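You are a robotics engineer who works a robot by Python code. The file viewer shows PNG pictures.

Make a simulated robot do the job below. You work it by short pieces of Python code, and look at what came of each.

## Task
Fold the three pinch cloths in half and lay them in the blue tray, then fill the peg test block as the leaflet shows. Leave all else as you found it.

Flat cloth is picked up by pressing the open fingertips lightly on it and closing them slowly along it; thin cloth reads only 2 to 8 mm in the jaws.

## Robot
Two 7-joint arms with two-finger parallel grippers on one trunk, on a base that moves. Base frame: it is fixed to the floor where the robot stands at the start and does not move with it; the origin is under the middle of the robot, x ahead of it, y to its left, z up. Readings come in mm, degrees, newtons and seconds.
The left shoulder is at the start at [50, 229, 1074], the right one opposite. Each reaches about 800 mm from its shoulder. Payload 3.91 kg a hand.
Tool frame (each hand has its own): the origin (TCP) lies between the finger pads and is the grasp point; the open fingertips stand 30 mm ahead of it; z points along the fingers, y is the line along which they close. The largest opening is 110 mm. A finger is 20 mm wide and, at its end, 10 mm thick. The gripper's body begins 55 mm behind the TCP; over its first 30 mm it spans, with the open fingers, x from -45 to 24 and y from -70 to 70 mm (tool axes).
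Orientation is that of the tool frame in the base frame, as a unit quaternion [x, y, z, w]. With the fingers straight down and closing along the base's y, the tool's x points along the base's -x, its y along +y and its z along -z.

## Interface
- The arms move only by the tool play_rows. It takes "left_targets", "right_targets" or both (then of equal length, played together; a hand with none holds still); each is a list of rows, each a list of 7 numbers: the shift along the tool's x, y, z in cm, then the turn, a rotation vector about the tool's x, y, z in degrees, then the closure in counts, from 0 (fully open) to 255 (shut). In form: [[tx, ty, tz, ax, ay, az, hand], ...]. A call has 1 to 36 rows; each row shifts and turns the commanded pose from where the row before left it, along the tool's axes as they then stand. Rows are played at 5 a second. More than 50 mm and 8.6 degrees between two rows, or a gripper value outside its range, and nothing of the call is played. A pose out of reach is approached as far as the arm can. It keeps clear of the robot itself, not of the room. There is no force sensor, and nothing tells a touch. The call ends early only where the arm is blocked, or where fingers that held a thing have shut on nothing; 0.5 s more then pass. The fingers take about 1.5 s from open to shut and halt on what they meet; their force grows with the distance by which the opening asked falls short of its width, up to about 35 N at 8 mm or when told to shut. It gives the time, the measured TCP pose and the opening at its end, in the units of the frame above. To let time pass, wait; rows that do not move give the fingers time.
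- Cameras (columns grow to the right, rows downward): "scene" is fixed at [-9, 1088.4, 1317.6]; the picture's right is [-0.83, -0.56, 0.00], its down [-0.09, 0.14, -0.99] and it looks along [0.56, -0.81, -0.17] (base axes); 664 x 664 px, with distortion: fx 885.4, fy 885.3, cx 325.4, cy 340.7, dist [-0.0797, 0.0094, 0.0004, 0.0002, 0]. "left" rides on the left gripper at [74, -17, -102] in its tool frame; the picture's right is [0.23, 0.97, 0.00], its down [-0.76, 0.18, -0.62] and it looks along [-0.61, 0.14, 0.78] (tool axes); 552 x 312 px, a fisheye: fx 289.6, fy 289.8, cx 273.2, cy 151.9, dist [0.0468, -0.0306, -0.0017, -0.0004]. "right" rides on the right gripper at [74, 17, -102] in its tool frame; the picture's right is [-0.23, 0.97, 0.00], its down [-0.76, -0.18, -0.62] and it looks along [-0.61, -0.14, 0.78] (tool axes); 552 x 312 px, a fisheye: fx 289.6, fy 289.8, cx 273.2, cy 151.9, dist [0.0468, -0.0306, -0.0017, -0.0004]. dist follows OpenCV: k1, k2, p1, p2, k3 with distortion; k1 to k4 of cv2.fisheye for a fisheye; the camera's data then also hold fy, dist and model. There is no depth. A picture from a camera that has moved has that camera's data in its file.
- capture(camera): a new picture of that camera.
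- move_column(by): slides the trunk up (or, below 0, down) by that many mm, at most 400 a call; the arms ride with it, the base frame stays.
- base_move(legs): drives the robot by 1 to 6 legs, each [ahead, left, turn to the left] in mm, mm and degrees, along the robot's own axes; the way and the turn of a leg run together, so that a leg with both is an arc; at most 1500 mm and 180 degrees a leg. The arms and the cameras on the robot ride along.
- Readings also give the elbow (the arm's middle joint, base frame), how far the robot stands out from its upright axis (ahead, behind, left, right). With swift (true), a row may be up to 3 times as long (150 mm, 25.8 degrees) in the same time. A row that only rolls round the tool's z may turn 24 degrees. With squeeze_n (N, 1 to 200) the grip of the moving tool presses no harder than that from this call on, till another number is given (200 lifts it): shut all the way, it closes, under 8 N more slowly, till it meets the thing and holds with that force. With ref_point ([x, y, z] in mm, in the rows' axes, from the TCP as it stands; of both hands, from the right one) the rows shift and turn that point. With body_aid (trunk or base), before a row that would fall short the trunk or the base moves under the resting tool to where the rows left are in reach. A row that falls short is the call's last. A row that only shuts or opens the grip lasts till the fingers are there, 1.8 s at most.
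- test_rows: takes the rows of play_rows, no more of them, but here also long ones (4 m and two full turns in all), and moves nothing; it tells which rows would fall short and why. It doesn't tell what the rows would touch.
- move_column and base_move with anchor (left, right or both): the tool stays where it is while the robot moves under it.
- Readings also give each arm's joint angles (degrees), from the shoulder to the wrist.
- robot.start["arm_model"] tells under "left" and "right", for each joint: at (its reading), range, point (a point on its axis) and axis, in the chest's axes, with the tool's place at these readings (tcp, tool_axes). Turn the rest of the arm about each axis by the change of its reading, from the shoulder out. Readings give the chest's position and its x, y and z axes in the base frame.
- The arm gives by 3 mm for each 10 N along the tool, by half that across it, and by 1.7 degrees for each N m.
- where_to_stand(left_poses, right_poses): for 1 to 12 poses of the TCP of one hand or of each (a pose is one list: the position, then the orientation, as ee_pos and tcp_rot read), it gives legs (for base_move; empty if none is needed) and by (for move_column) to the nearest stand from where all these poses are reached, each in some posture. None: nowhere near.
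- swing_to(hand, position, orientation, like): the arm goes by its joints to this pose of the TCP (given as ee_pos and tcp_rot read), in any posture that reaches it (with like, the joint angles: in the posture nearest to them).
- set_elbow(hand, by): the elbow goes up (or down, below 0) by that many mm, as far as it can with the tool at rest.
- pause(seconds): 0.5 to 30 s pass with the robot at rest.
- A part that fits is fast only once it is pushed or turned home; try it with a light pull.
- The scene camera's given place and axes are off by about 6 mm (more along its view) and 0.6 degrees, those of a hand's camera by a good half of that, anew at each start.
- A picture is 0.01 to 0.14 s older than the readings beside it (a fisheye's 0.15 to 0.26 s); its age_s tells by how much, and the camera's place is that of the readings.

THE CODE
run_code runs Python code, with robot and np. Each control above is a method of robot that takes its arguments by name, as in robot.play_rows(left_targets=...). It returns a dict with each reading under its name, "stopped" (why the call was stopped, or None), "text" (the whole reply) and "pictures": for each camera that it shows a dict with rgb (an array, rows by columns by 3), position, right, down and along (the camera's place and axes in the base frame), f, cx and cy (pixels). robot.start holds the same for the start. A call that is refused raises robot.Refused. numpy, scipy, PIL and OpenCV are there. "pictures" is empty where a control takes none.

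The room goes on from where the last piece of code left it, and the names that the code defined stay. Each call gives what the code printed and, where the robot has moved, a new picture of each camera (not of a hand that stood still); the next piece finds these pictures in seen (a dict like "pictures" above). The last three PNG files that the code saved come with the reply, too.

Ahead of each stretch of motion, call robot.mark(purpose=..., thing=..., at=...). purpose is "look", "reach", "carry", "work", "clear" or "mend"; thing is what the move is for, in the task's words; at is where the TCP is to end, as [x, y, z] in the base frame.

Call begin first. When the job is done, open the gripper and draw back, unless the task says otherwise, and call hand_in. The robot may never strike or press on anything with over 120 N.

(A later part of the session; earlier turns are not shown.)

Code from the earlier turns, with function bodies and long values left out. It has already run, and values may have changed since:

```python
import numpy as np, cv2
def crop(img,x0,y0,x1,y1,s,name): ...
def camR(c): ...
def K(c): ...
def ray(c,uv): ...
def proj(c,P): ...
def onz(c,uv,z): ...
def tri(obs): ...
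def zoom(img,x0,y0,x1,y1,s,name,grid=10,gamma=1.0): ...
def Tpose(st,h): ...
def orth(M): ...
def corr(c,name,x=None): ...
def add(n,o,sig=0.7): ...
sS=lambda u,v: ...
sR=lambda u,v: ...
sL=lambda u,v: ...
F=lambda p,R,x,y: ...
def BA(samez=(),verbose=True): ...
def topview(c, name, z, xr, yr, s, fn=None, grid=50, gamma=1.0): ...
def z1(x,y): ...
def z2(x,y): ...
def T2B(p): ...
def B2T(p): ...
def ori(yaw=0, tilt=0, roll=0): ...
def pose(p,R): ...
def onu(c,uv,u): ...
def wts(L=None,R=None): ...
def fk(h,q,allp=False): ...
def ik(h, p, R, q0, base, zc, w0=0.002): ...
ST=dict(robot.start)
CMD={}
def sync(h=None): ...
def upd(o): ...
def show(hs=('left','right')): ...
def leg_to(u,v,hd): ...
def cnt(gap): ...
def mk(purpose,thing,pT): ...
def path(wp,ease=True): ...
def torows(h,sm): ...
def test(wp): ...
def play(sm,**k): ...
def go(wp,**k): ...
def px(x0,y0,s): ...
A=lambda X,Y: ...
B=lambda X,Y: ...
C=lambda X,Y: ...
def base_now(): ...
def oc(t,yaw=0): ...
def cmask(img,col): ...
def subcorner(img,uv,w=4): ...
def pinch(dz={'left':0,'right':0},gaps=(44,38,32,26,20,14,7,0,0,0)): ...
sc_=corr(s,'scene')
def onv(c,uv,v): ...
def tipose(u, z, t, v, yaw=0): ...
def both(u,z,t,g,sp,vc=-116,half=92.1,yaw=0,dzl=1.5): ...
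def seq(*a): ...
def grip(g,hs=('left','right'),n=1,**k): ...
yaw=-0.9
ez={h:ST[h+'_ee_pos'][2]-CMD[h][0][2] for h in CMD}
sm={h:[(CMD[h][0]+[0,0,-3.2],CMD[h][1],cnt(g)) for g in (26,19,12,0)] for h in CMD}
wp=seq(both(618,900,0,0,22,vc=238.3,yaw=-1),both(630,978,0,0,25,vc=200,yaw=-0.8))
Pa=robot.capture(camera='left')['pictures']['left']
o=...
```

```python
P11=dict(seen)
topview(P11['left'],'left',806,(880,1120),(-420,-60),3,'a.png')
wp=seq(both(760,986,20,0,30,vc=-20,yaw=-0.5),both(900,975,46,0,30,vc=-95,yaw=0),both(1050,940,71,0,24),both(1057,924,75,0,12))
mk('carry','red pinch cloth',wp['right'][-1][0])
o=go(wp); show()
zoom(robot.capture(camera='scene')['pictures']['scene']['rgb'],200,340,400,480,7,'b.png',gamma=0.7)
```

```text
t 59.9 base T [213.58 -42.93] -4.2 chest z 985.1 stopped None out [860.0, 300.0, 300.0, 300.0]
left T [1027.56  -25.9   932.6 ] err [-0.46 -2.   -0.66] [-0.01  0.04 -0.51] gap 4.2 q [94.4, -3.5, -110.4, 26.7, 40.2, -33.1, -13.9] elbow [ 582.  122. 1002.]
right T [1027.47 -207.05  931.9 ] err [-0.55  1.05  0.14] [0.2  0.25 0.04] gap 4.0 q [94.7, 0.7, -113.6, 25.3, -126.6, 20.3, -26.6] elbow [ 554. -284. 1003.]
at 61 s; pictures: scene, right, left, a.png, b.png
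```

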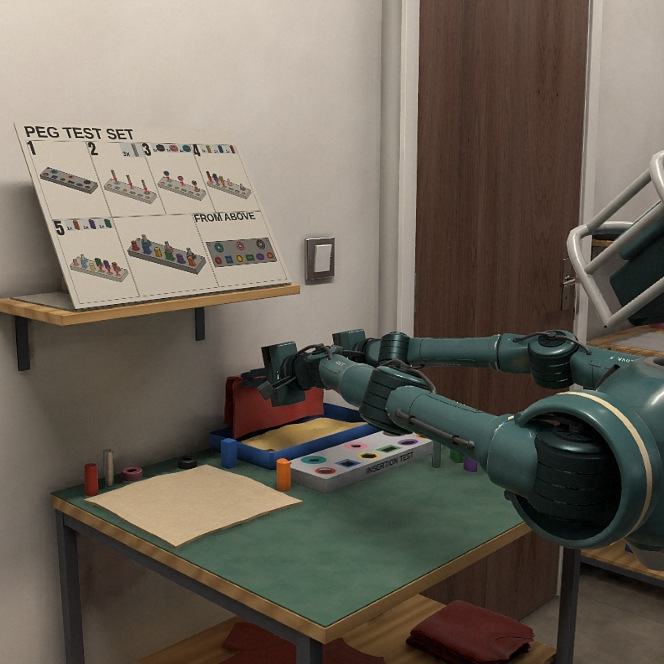

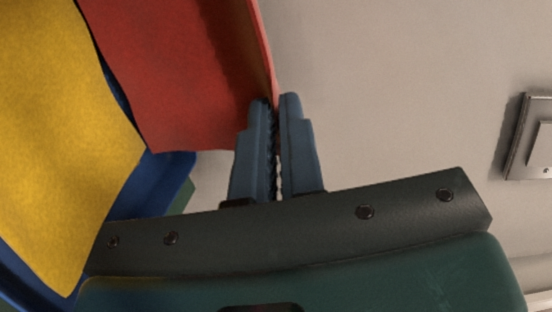

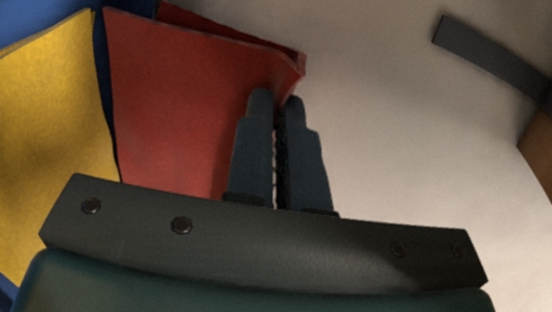

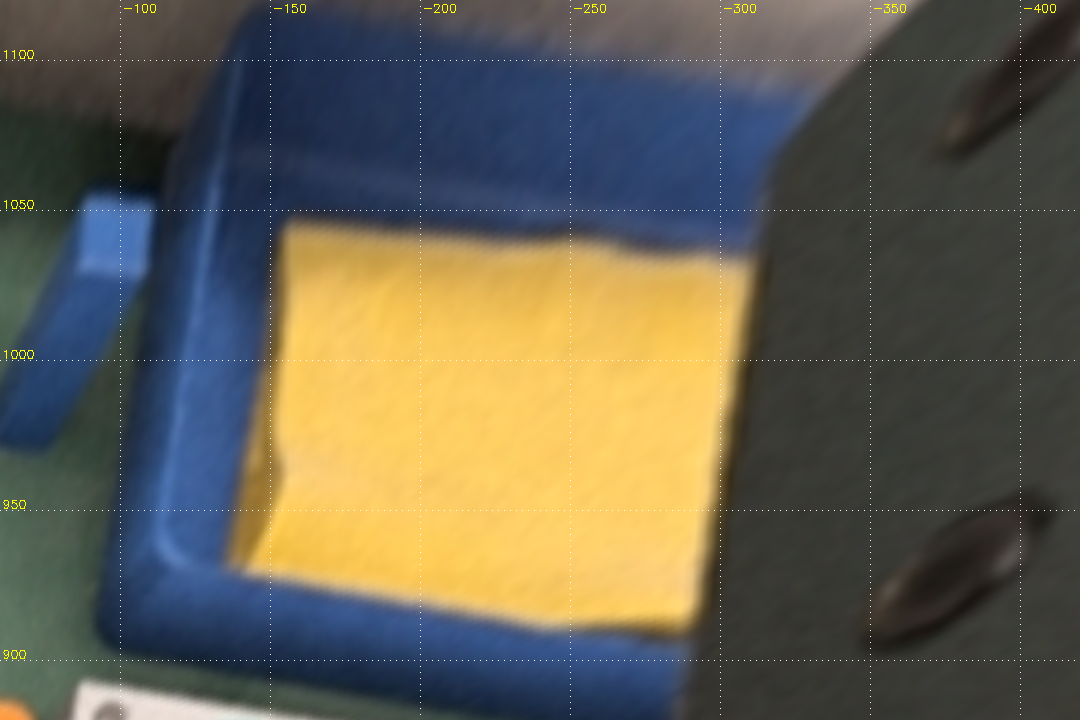

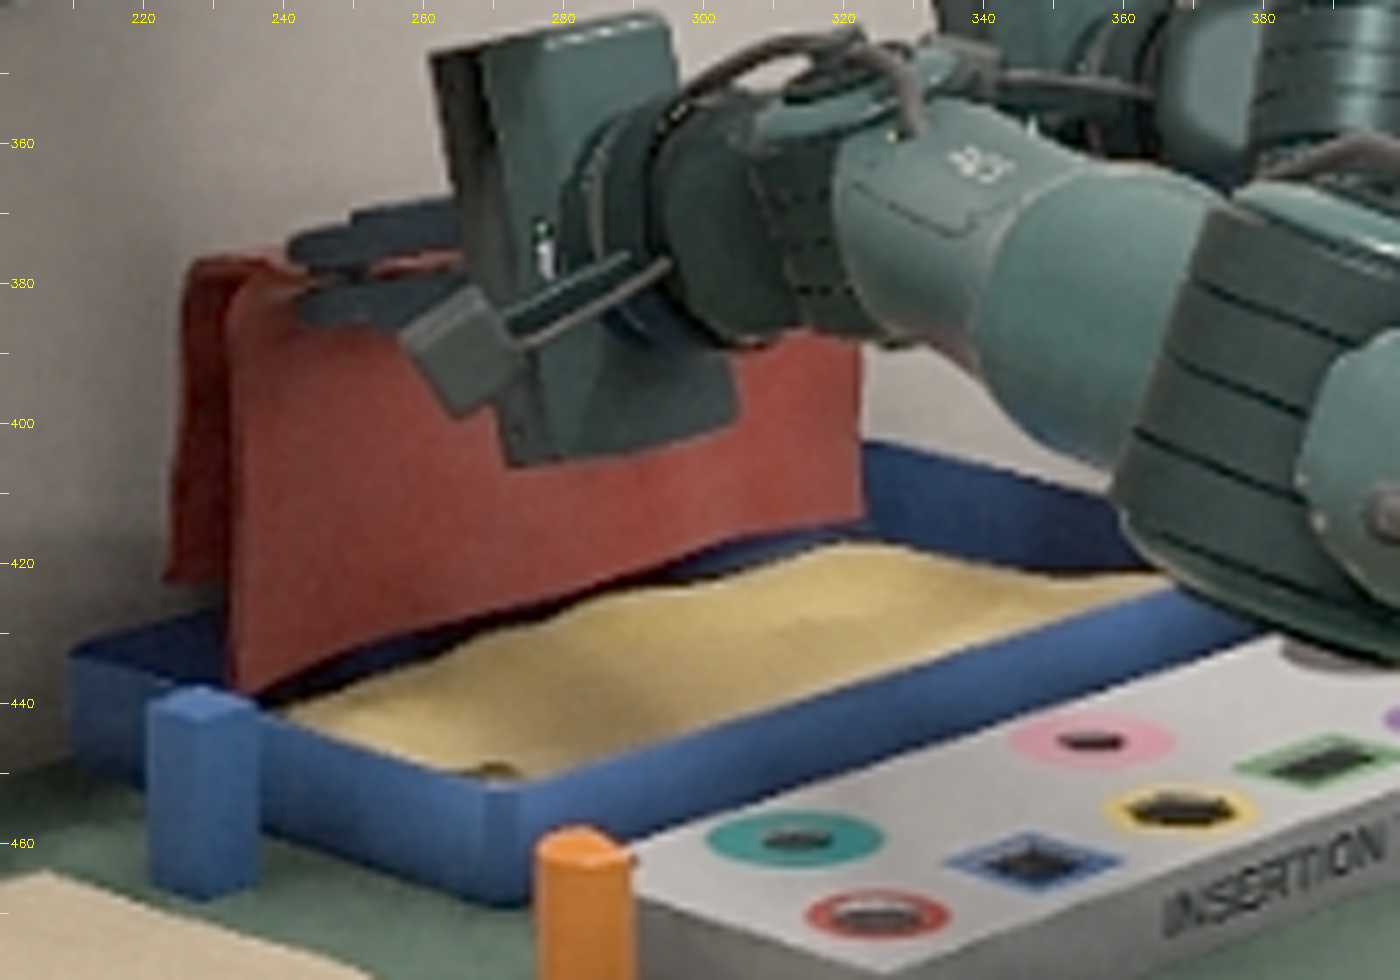

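```python
wp=seq(both(1053,916,73,0,12),both(1031,896,66,0,14),both(1003,868,54,0,14),both(979,842,42,0,14),both(962,827,33,0,12),both(953,826,30,0,8))
mk('carry','red pinch cloth',wp['right'][-1][0])
o=go(wp); show()
zoom(robot.capture(camera='left')['pictures']['left']['rgb'],150,0,450,220,4,'b.png',gamma=0.7)
```

```text
t 63.6 base T [213.58 -42.93] -4.2 chest z 984.8 stopped None out [760.0, 300.0, 300.0, 300.0]
left T [938.77 -24.98 853.9 ] err [ 0.77 -1.08  0.42] [ 0.07 -0.01  0.09] gap 4.0 q [94.7, -3.2, -96.3, 25.8, 80.7, -66.6, -53.5] elbow [ 581.  122. 1008.]
right T [ 937.59 -208.21  852.2 ] err [-0.41 -0.11  0.22] [ 0.1  -0.35 -0.15] gap 4.0 q [95.7, 2.5, -101.6, 27.2, -88.6, 61.7, -67.1] elbow [ 553. -292. 1012.]
at 64 s; pictures: scene, right, left, b.png
```

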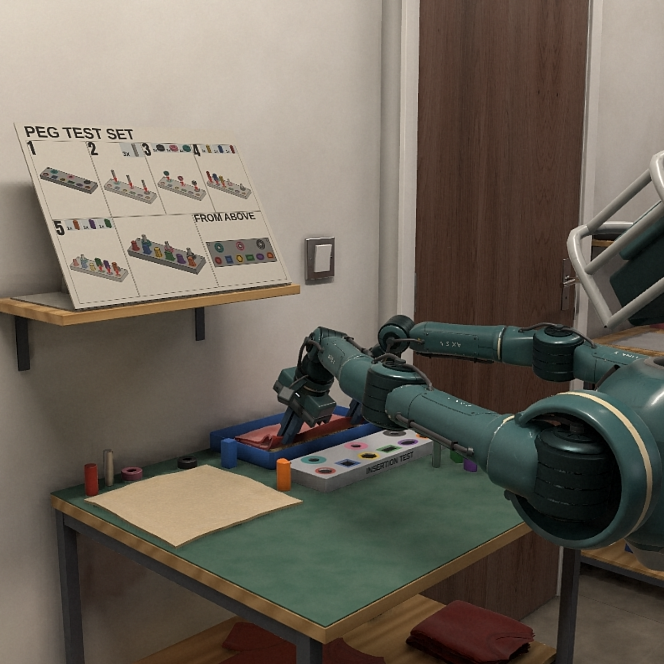

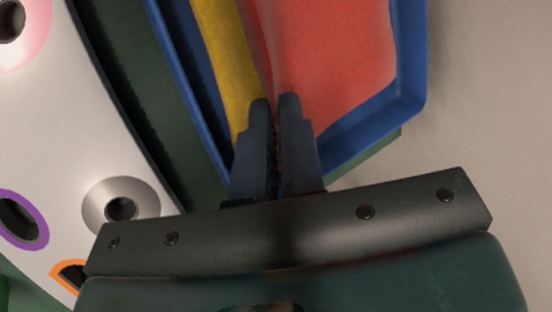

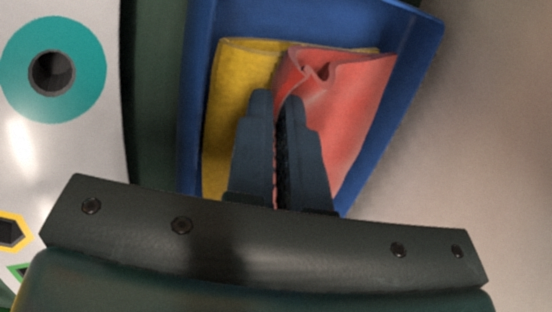

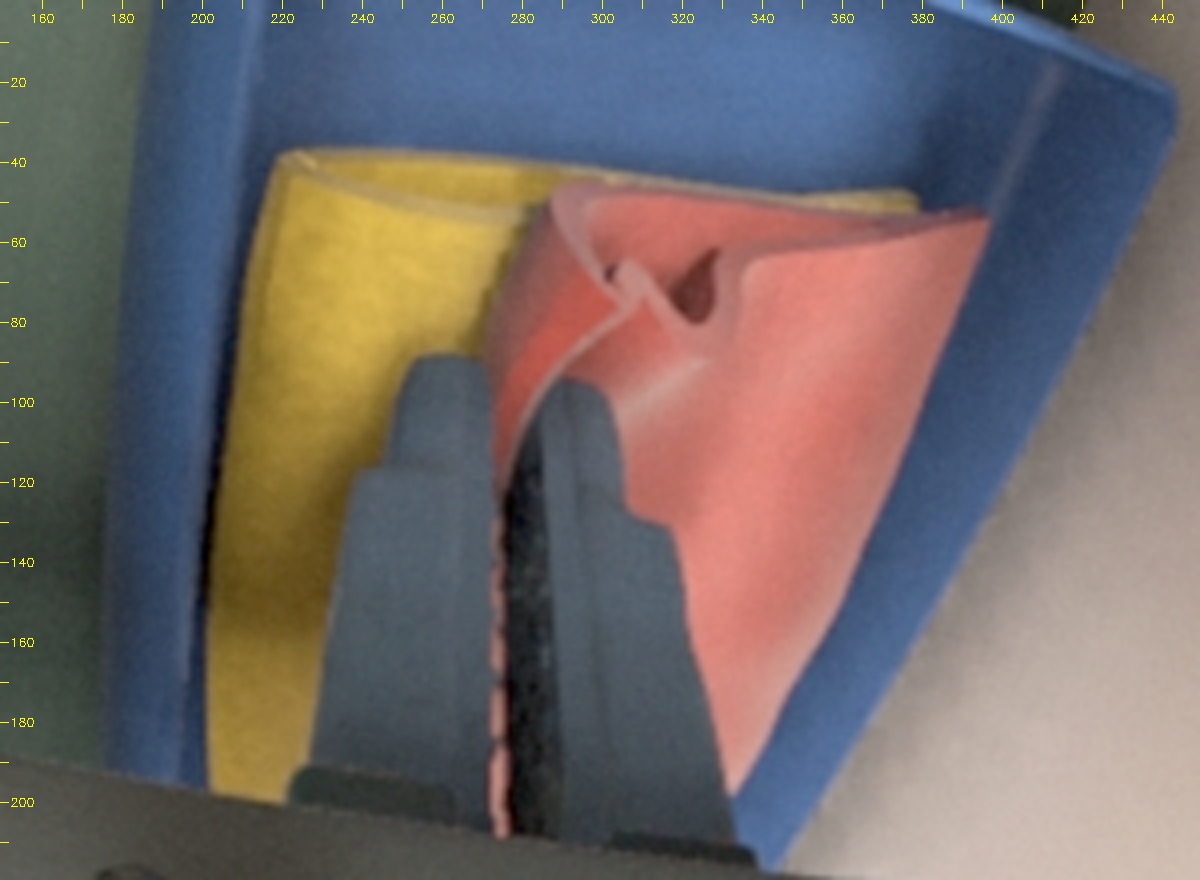

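```python
wp=seq(both(948,828,29,0,8))
mk('carry','red pinch cloth',wp['right'][-1][0])
o=go(wp)
wp=seq(both(934,855,29,15,12),both(880,905,24,30,30,vc=-100),both(790,912,8,50,35,vc=-40))
mk('clear','red pinch cloth',wp['right'][-1][0])
o=grip(15)
o=go(wp); show()
zoom(robot.capture(camera='scene')['pictures']['scene']['rgb'],200,360,400,480,7,'a.png',gamma=0.7)
```

```text
t 67.8 base T [213.58 -42.93] -4.2 chest z 984.9 stopped None out [630.0, 300.0, 400.0, 320.0]
left T [785.7  51.3 943.6] err [-0.12 -0.8   0.39] [0.12 0.02 0.18] gap 50.4 q [108.0, 24.3, -92.3, 70.9, 97.5, -95.2, -39.0] elbow [ 561.  270. 1074.]
right T [ 785.5  -132.39  941.2 ] err [-0.32 -0.29 -0.51] [-0.02  0.03 -0.15] gap 50.2 q [110.9, 9.0, -99.6, 57.8, -74.8, 90.0, -46.3] elbow [ 531. -326. 1092.]
at 68 s; pictures: scene, right, left, a.png
```

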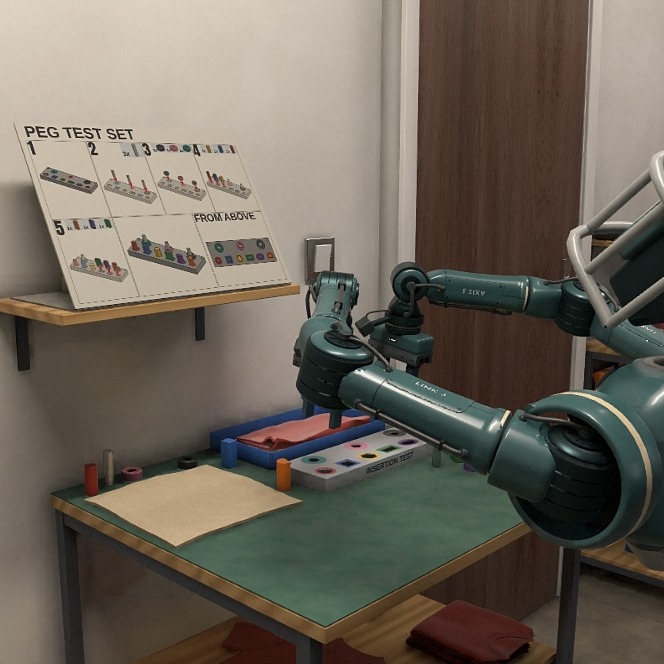

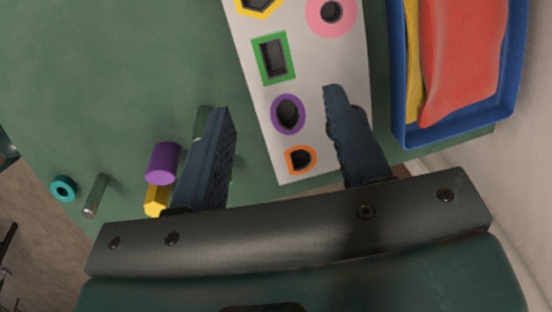

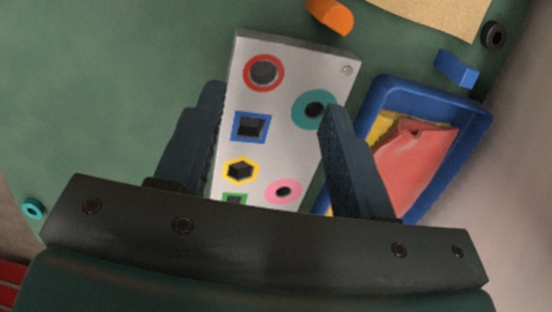

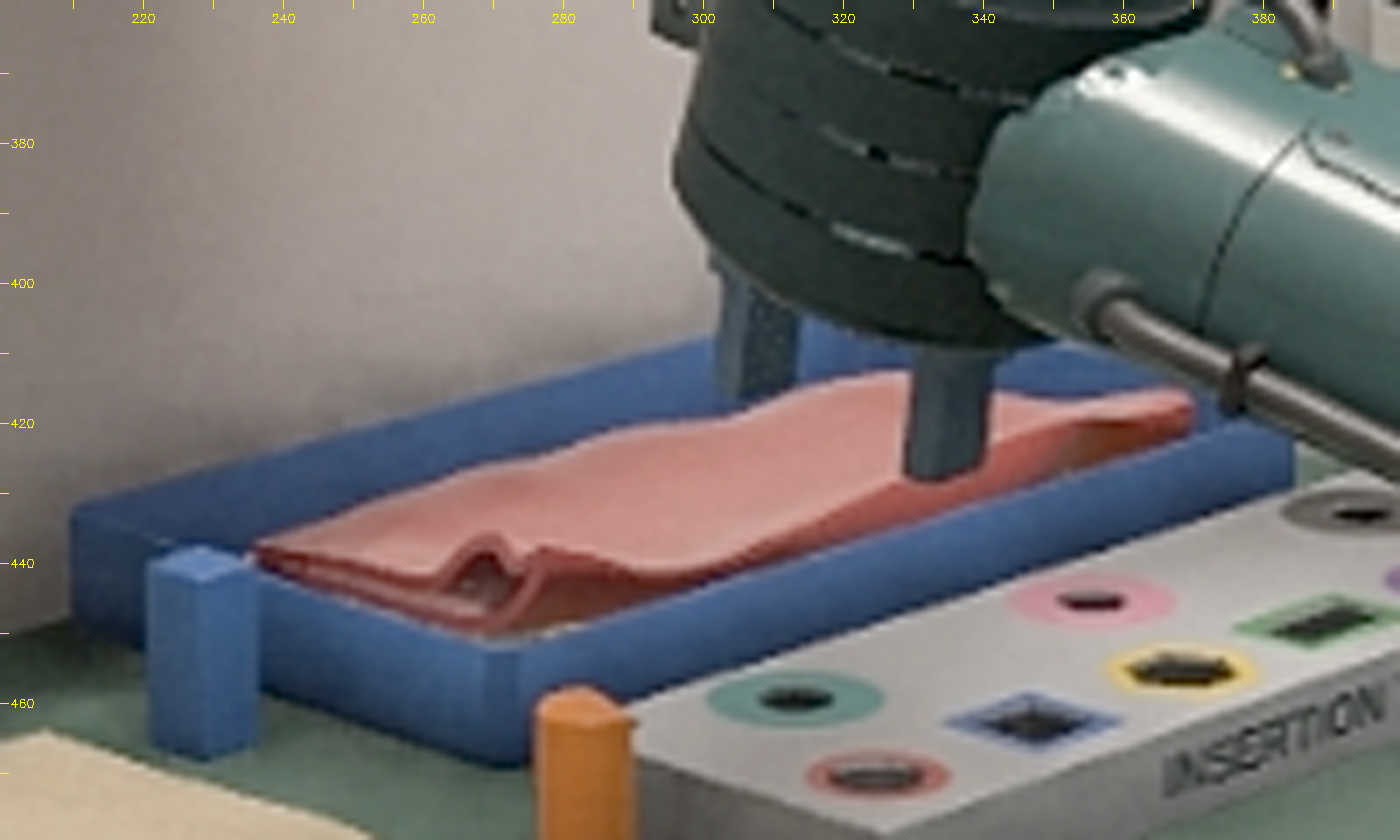

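```python
P12=dict(seen)
zoom(P12['left']['rgb'],330,60,500,230,7,'b.png',gamma=0.7)
zoom(P12['right']['rgb'],370,0,540,170,7,'c.png',gamma=0.7)
lc=corr(P12['left'],'left'); rc=corr(P12['right'],'right')
q_=px(200,360,7)
print(B2T(tri([(sc_,q_(1192,400)),(rc,(421,126))])[0]))
print(B2T(tri([(sc_,q_(250,548)),(lc,(459,129))])[0]))
print(onv(sc_,q_(540,548),6),onv(sc_,q_(488,535),3),onv(sc_,q_(490,635),8))
```

```text
[ 932.24 -239.53  832.65]
[1054.04    8.34  816.29]
[944.07   6.   840.37] [966.84   3.   838.33] [961.04   8.   813.44]
at 68 s; pictures: b.png, c.png
```

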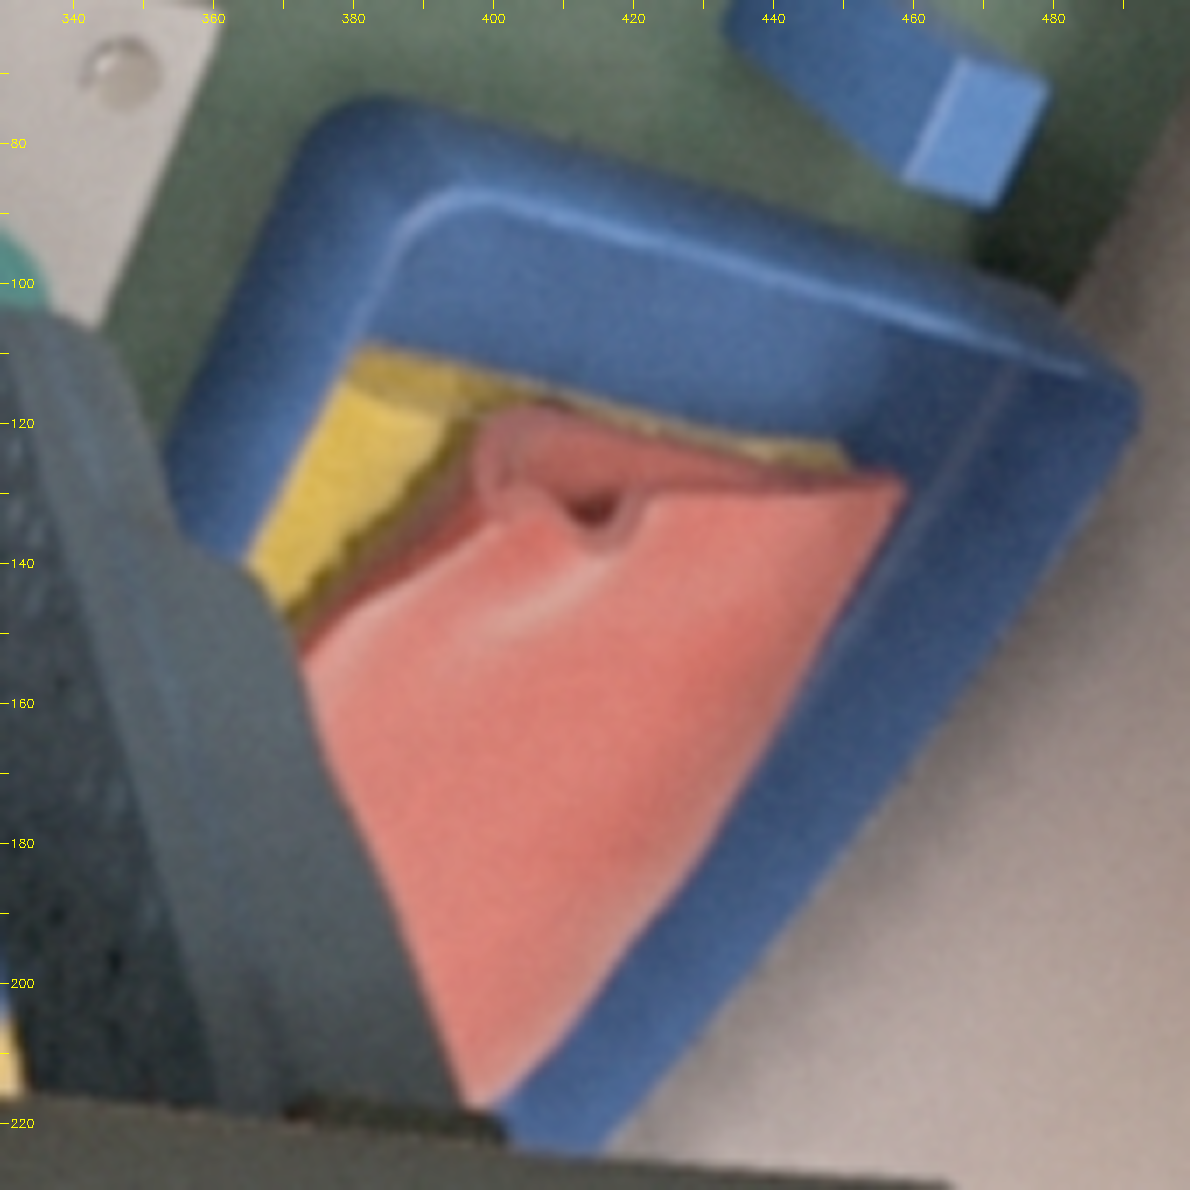

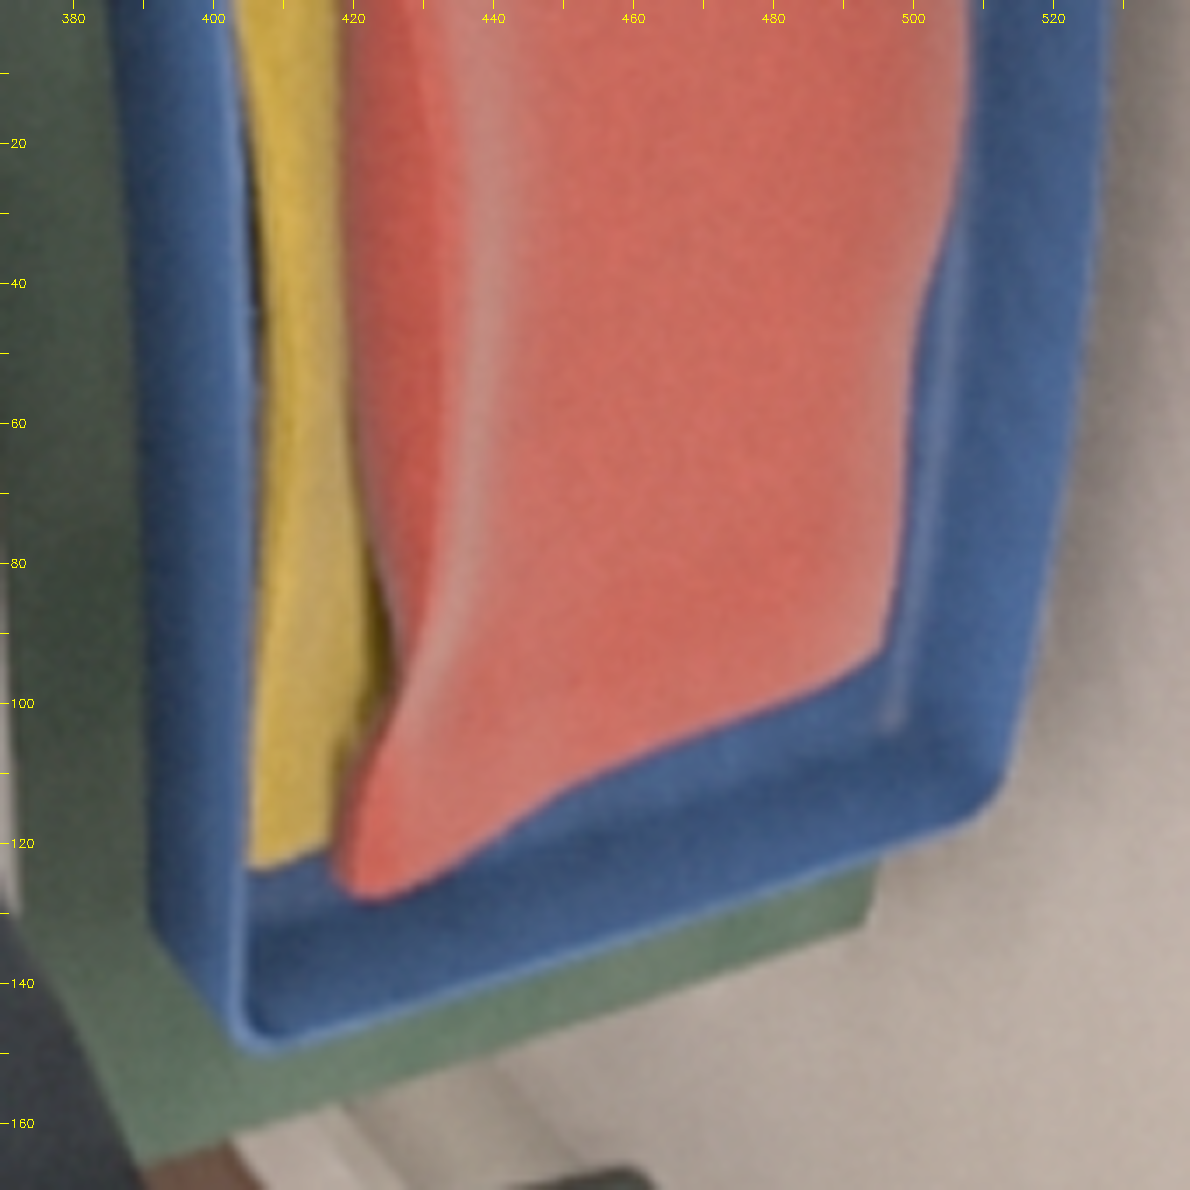

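```python
mk('reach','tan pinch cloth',(812,150,860))
o=upd(robot.base_move(legs=[leg_to(210,200,0)])); sync(); show(); P13=o['pictures']
wp=seq(both(812,830,0,50,25,vc=241,yaw=-0.7))
test(wp)
o=go(wp); show()
```

```text
t 70.5 base T [203.95 202.28] -0.2 chest z 984.9 stopped None out [630.0, 300.0, 400.0, 320.0]
left T [774.04 334.45 943.7 ] err [0. 0. 0.] [0. 0. 0.] gap 50.4 q [108.0, 24.3, -92.3, 70.9, 97.5, -95.2, -39.0] elbow [ 535.  537. 1074.]
right T [786.84 151.15 941.6 ] err [0. 0. 0.] [0. 0. 0.] gap 50.2 q [110.9, 8.9, -99.7, 57.7, -74.9, 90.0, -46.3] elbow [ 547.  -59. 1092.]
rows 5
every row is in reach
t 72.0 base T [203.91 202.58] -0.2 chest z 984.9 stopped None out [660.0, 300.0, 360.0, 300.0]
left T [813.55 334.2  860.5 ] err [ 0.42  1.1  -1.  ] [-0.16  0.01  0.26] gap 50.4 q [98.0, 15.7, -93.0, 51.3, 96.6, -94.1, -54.7] elbow [ 559.  493. 1026.]
right T [810.12 149.8  859.5 ] err [-0.76  0.89 -0.5 ] [-0.17 -0.15 -0.16] gap 50.2 q [101.0, 1.9, -101.8, 41.5, -74.5, 90.8, -50.8] elbow [ 563.  -21. 1040.]
at 72 s; pictures: scene, right, left
```

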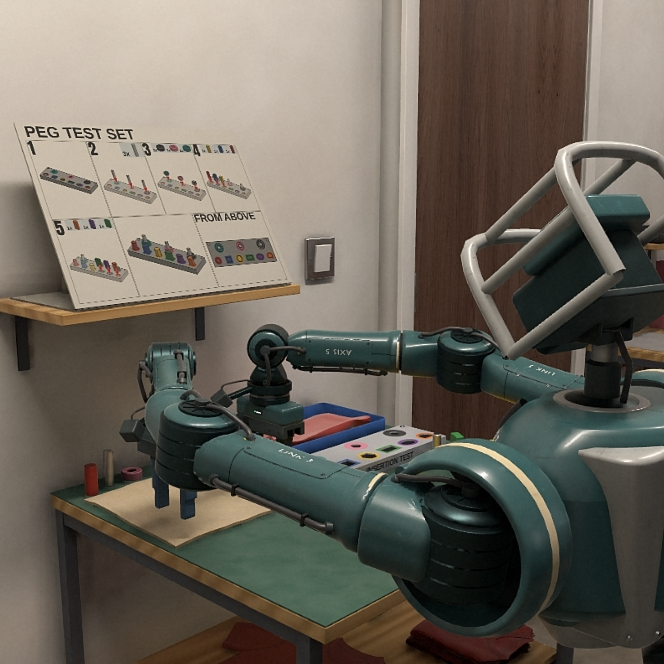

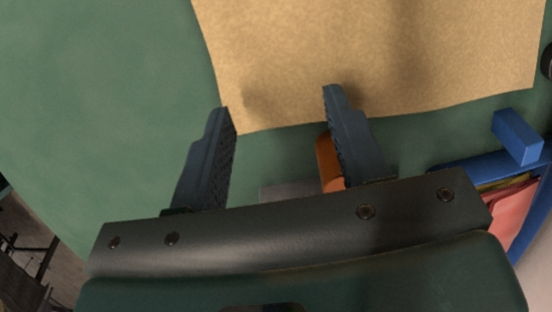

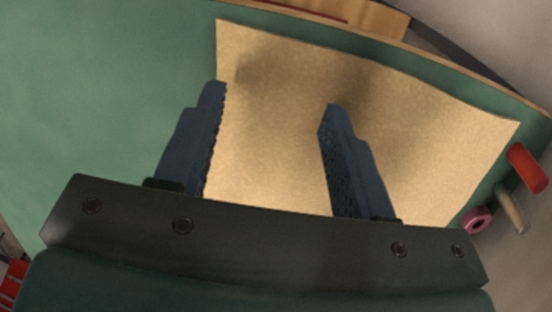

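```python
P14=dict(seen)
def two(u,zl,zr,g,sp,vc=241,yaw=-0.7):
    d=both(u,0,0,g,sp,vc=vc,yaw=yaw); d['left'][0][2]=zl; d['right'][0][2]=zr; return d
wp=seq(two(812,836,834,50,18),two(812,828.5,826.6,50,5))
mk('reach','tan pinch cloth',wp['right'][-1][0])
o=go(wp); show()
ez={h:ST[h+'_ee_pos'][2]-CMD[h][0][2] for h in CMD}; print(ez)
```

```text
t 73.1 base T [203.92 202.48] -0.2 chest z 985.2 stopped None out [660.0, 300.0, 360.0, 300.0]
left T [813.48 333.98 828.9 ] err [0.36 0.89 0.4 ] [-0.09 -0.07  0.26] gap 50.4 q [95.9, 16.4, -95.5, 52.8, 96.9, -90.2, -54.1] elbow [ 560.  496. 1014.]
right T [810.53 149.76 827.7 ] err [-0.35  0.86  1.1 ] [ 0.16 -0.01  0.01] gap 50.2 q [98.0, 2.5, -102.5, 42.7, -75.5, 87.7, -50.4] elbow [ 565.  -24. 1024.]
{'left': np.float64(0.3999999999998636), 'right': np.float64(1.099999999999909)}
at 73 s; pictures: scene, right, left
```

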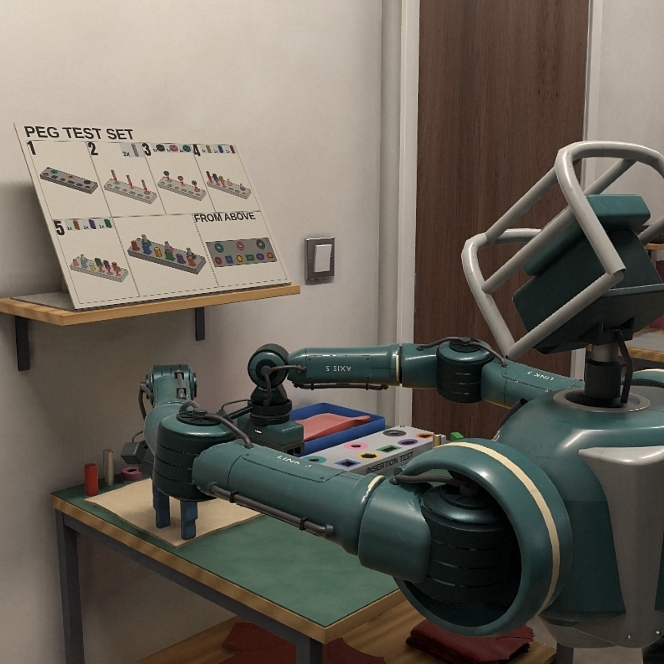

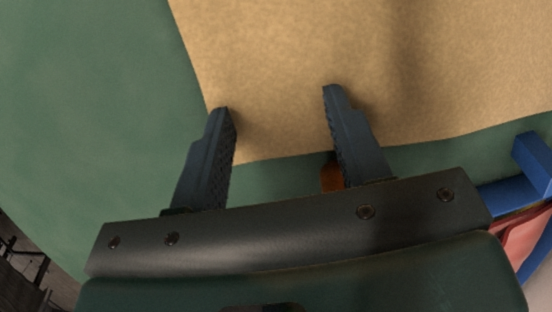

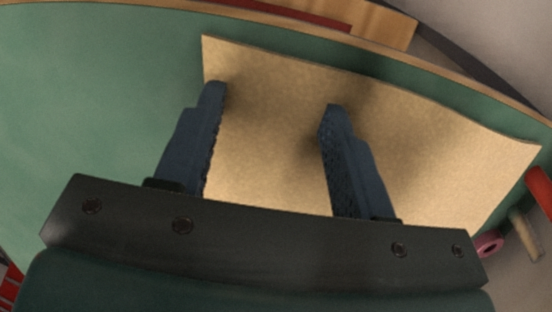

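```python
wp=seq(two(812,827,825.7,50,3),two(800,827,825.7,50,10,vc=241.2),two(660,828.2,826.4,50,18,vc=242))
mk('work','tan pinch cloth',wp['right'][-1][0])
o=go(wp); show()
Pb=robot.capture(camera='left')['pictures']['left']; Pc=robot.capture(camera='right')['pictures']['right']
```

```text
t 75.8 base T [203.92 202.48] -0.2 chest z 986.0 stopped None out [510.0, 300.0, 460.0, 390.0]
left T [662.41 334.58 830.  ] err [1.29 0.49 1.8 ] [-0.53 -0.44  0.33] gap 50.4 q [98.6, 37.1, -94.8, 102.2, 96.5, -88.4, -25.6] elbow [ 515.  599. 1023.]
right T [660.43 150.61 828.4 ] err [1.56 0.7  2.  ] [ 0.12 -0.5  -0.16] gap 50.2 q [105.5, 21.3, -103.7, 95.1, -76.6, 80.7, -18.2] elbow [ 543. -124. 1060.]
at 76 s; pictures: scene, right, left
```

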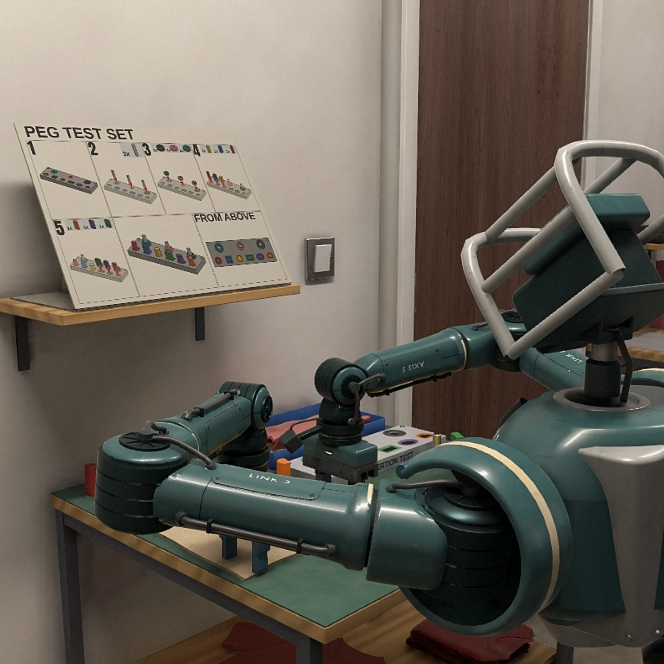

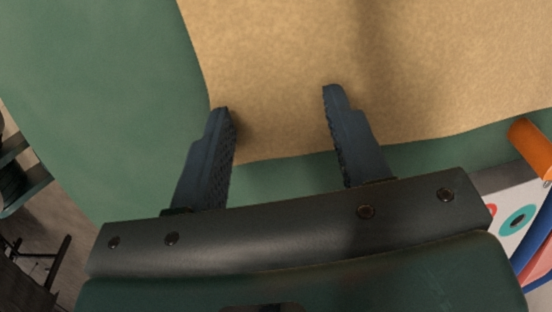

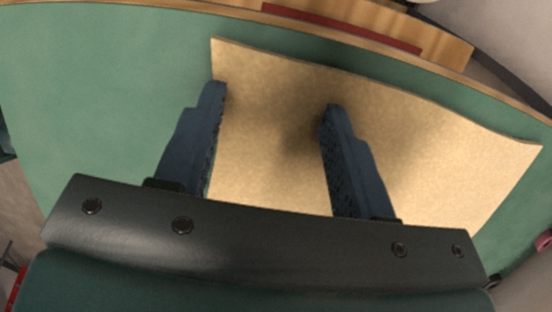

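```python
wp=seq(two(672,846,844,50,12,vc=242),two(744,853,851,50,25,vc=242))
mk('reach','tan pinch cloth',wp['right'][-1][0])
o=go(wp); show()
```

```text
t 77.6 base T [203.92 202.48] -0.2 chest z 984.6 stopped None out [590.0, 300.0, 420.0, 350.0]
left T [745.28 334.66 852.3 ] err [ 0.15  0.56 -0.7 ] [0.09 0.07 0.17] gap 50.4 q [99.6, 27.3, -94.5, 77.8, 98.3, -91.8, -40.1] elbow [ 539.  553. 1030.]
right T [742.35 150.95 850.8 ] err [-0.53  1.04 -0.2 ] [-0.16  0.01 -0.16] gap 50.2 q [103.9, 13.5, -102.0, 70.7, -74.5, 86.6, -34.0] elbow [ 555.  -83. 1054.]
at 78 s; pictures: scene, right, left
```

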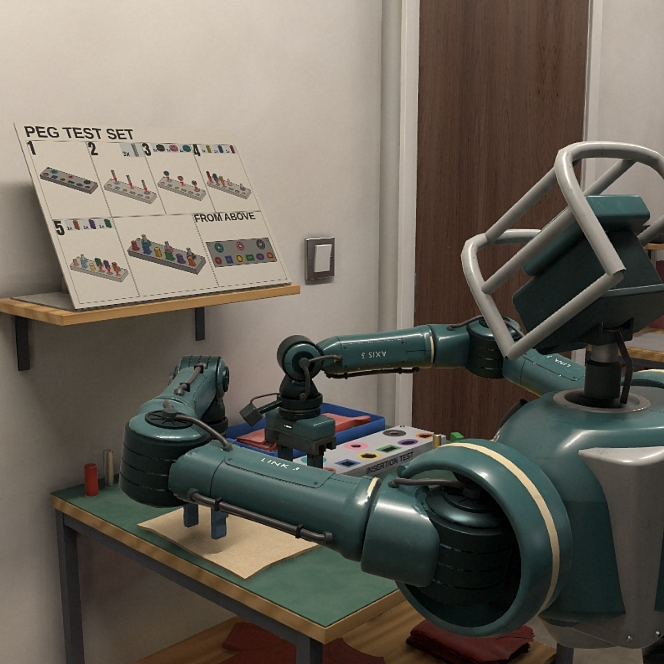

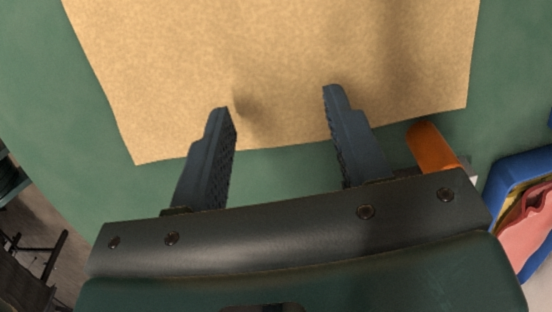

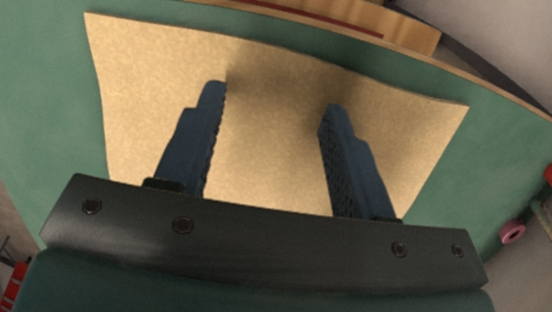

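```python
P15=dict(seen); cs=[]
for nm,uv,z in [('left',(84,12),799.5),('left',(469,107),799.5),('right',(135,165),798.5),('right',(466,107),798.5)]:
    c=P15[nm]; u=subcorner(c['rgb'],uv); cs.append(B2T(onz(corr(c,nm),u,z))); print(nm,u,cs[-1])
ml=(cs[0]+cs[1])/2; mr=(cs[2]+cs[3])/2; print(ml,mr,np.degrees(np.arctan2(-(ml-mr)[0],(ml-mr)[1])))
```

```text
left [83.45 11.82] [629.12 366.23 799.5 ]
left [469.04 106.47] [877.43 357.1  799.5 ]
right [135.21 165.12] [622.65 121.8  798.5 ]
right [465.   107.27] [871.11 112.28 798.5 ]
[753.28 361.66 799.5 ] [746.88 117.04 798.5 ] -1.4981882087990757
at 78 s; pictures: none, as the robot has not moved
```

```python
wp=seq(two(750.1,836,834,50,15,vc=239,yaw=-1.5),two(750.1,827,825.6,50,5,vc=239,yaw=-1.5))
mk('reach','tan pinch cloth',wp['right'][-1][0])
o=go(wp); show()
ez={h:ST[h+'_ee_pos'][2]-CMD[h][0][2] for h in CMD}; print(ez)
if min(ez.values())>1.2:
    mk('work','tan pinch cloth',wp['right'][-1][0])
    o=pinch({h:ez[h]-2.4 for h in ez},gaps=(44,38,32,26,19,12,0)); show()
```

```text
t 78.8 base T [203.92 202.48] -0.2 chest z 984.8 stopped None out [600.0, 300.0, 420.0, 350.0]
left T [752.34 331.5  829.3 ] err [-0.17  0.43  2.3 ] [ 0.07 -0.09  0.16] gap 50.4 q [97.0, 26.2, -95.0, 76.0, 96.4, -89.7, -41.6] elbow [ 544.  547. 1018.]
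right T [747.63 147.51 827.6 ] err [-0.06  0.58  2.  ] [-0.26 -0.22  0.16] gap 50.2 q [101.6, 13.6, -103.0, 70.1, -76.2, 84.4, -34.3] elbow [ 557.  -84. 1042.]
{'left': np.float64(2.2999999999999545), 'right': np.float64(2.0)}
t 82.2 base T [203.92 202.48] -0.2 chest z 984.6 stopped None out [600.0, 300.0, 420.0, 350.0]
left T [752.81 331.07 829.2 ] err [ 0.3 -0.   2.3] [-0.03 -0.32 -0.  ] gap 4.4 q [96.9, 26.3, -94.8, 76.2, 96.3, -89.6, -41.8] elbow [ 544.  548. 1017.]
right T [747.31 147.67 827.4 ] err [-0.38  0.73  2.2 ] [ 0.15 -0.18 -0.  ] gap 4.4 q [101.5, 13.8, -102.8, 70.3, -76.1, 84.2, -34.0] elbow [ 558.  -85. 1041.]
at 82 s; pictures: scene, right, left
```

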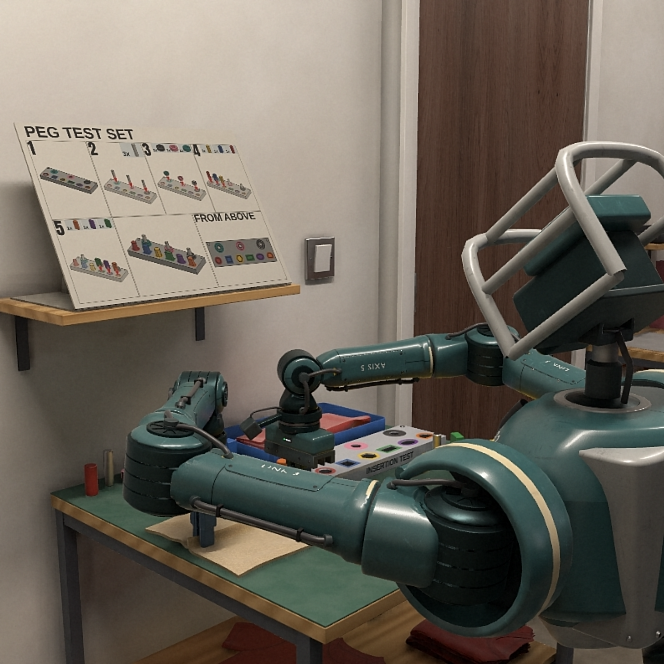

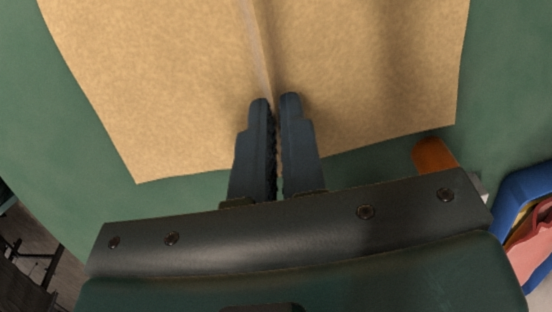

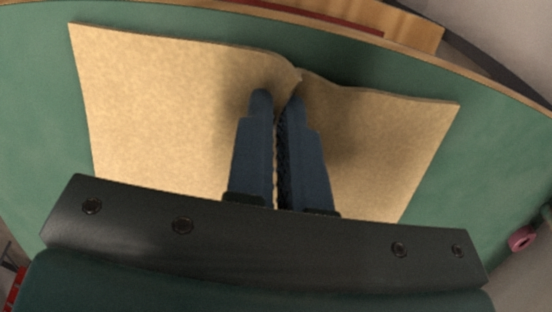

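```python
wp=seq(both(750,900,0,0,22,vc=239,yaw=-1.5),both(745,987,6,0,25,vc=235,yaw=1))
mk('work','tan pinch cloth',wp['right'][-1][0])
o=go(wp); show(); Pa=robot.capture(camera='left')['pictures']['left']
zoom(Pa['rgb'],200,0,350,150,6,'b.png',gamma=0.8)
if not o['stopped'] and min(ST['left_finger_gap'],ST['right_finger_gap'])>2:
    mk('carry','tan pinch cloth',(748,-140,1017))
    o=upd(robot.base_move(legs=[leg_to(213,-44,-4)])); sync(); show()
```

```text
t 84.7 base T [203.92 202.48] -0.2 chest z 985.7 stopped None out [580.0, 300.0, 400.0, 340.0]
left T [ 740.84  326.68 1017.8 ] err [ 0.59 -0.35 -0.54] [ 0.1   0.14 -0.07] gap 4.4 q [114.5, 23.0, -88.2, 69.6, 103.1, -104.5, -40.5] elbow [ 525.  531. 1108.]
right T [ 743.51  143.43 1017.2 ] err [0.04 0.58 0.36] [-0.03  0.48 -0.24] gap 4.2 q [118.3, 11.4, -95.8, 61.3, -69.8, 99.6, -40.4] elbow [ 529.  -72. 1130.]
t 88.4 base T [220.06 -46.89] -3.9 chest z 985.6 stopped None out [580.0, 300.0, 400.0, 340.0]
left T [ 756.8    45.82 1017.4 ] err [0. 0. 0.] [0. 0. 0.] gap 4.2 q [114.4, 23.4, -88.1, 70.2, 103.1, -104.2, -40.2] elbow [ 554.  264. 1107.]
right T [ 748.05 -138.19 1016.6 ] err [0. 0. 0.] [0. 0. 0.] gap 4.2 q [118.4, 11.7, -95.8, 62.0, -70.0, 99.2, -40.2] elbow [ 520. -341. 1130.]
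at 89 s; pictures: scene, right, left, b.png
```

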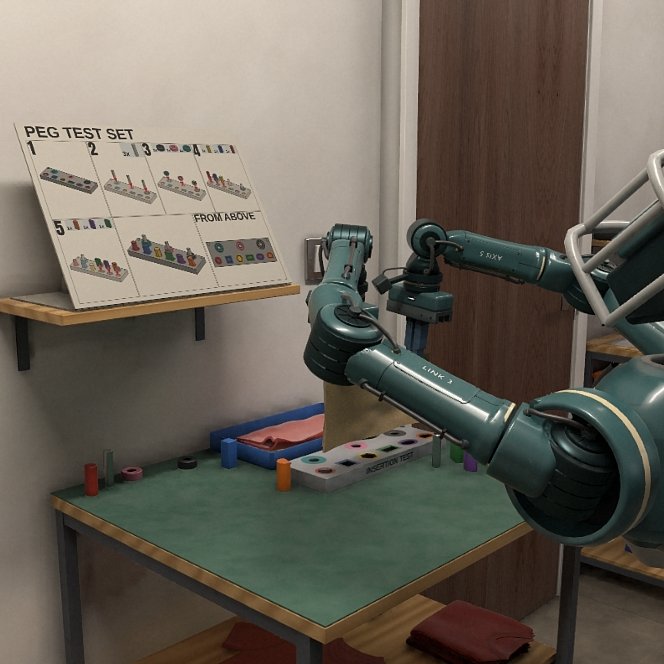

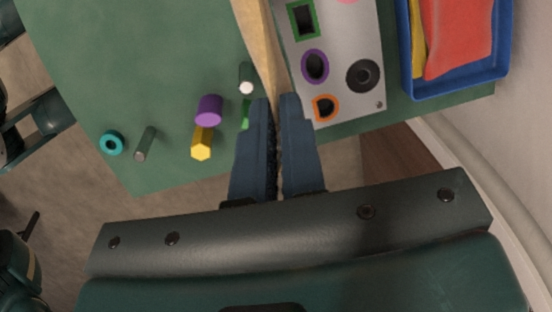

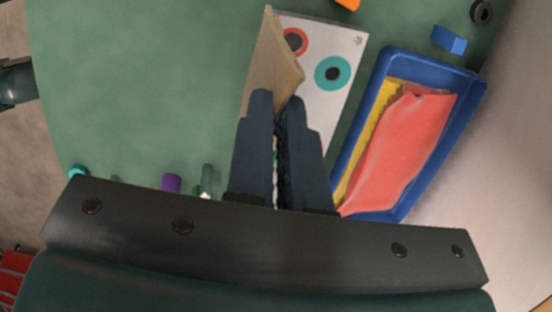

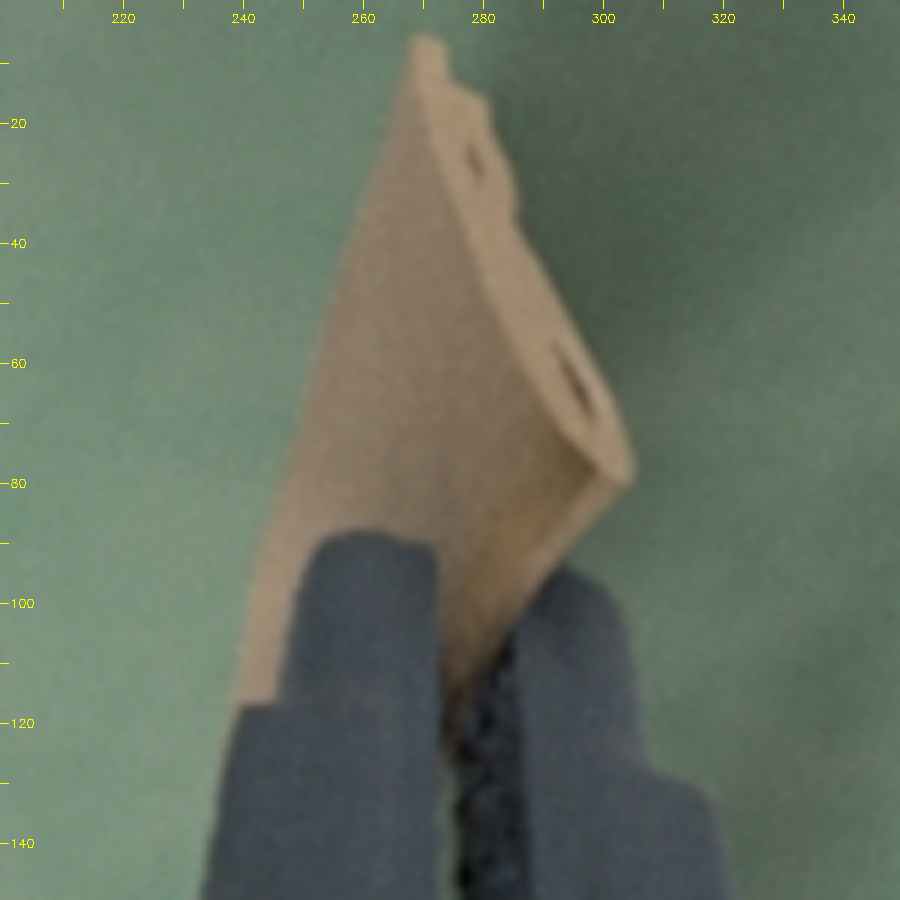

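```python
P16=dict(seen)
wp=seq(both(900,980,44,0,30,vc=-98,yaw=-0.5),both(1048,950,71,0,24),both(1056,934,75,0,12))
mk('carry','tan pinch cloth',wp['right'][-1][0])
o=go(wp); show()
zoom(robot.capture(camera='scene')['pictures']['scene']['rgb'],200,340,400,480,7,'b.png',gamma=0.7)
```

```text
t 92.2 base T [220.01 -47.2 ] -3.9 chest z 985.5 stopped None out [850.0, 300.0, 300.0, 310.0]
left T [1027.06  -25.27  943.3 ] err [ 0.03 -1.37  0.04] [ 0.14  0.26 -0.41] gap 4.2 q [94.9, -0.4, -104.5, 32.6, 35.9, -36.7, -15.1] elbow [ 588.  135. 1007.]
right T [1025.82 -207.51  941.  ] err [-1.2   0.59 -0.76] [ 0.12 -0.15  0.11] gap 4.2 q [95.8, 5.2, -108.4, 34.3, -137.3, 25.0, -20.4] elbow [ 560. -310. 1010.]
at 93 s; pictures: scene, right, left, b.png
```

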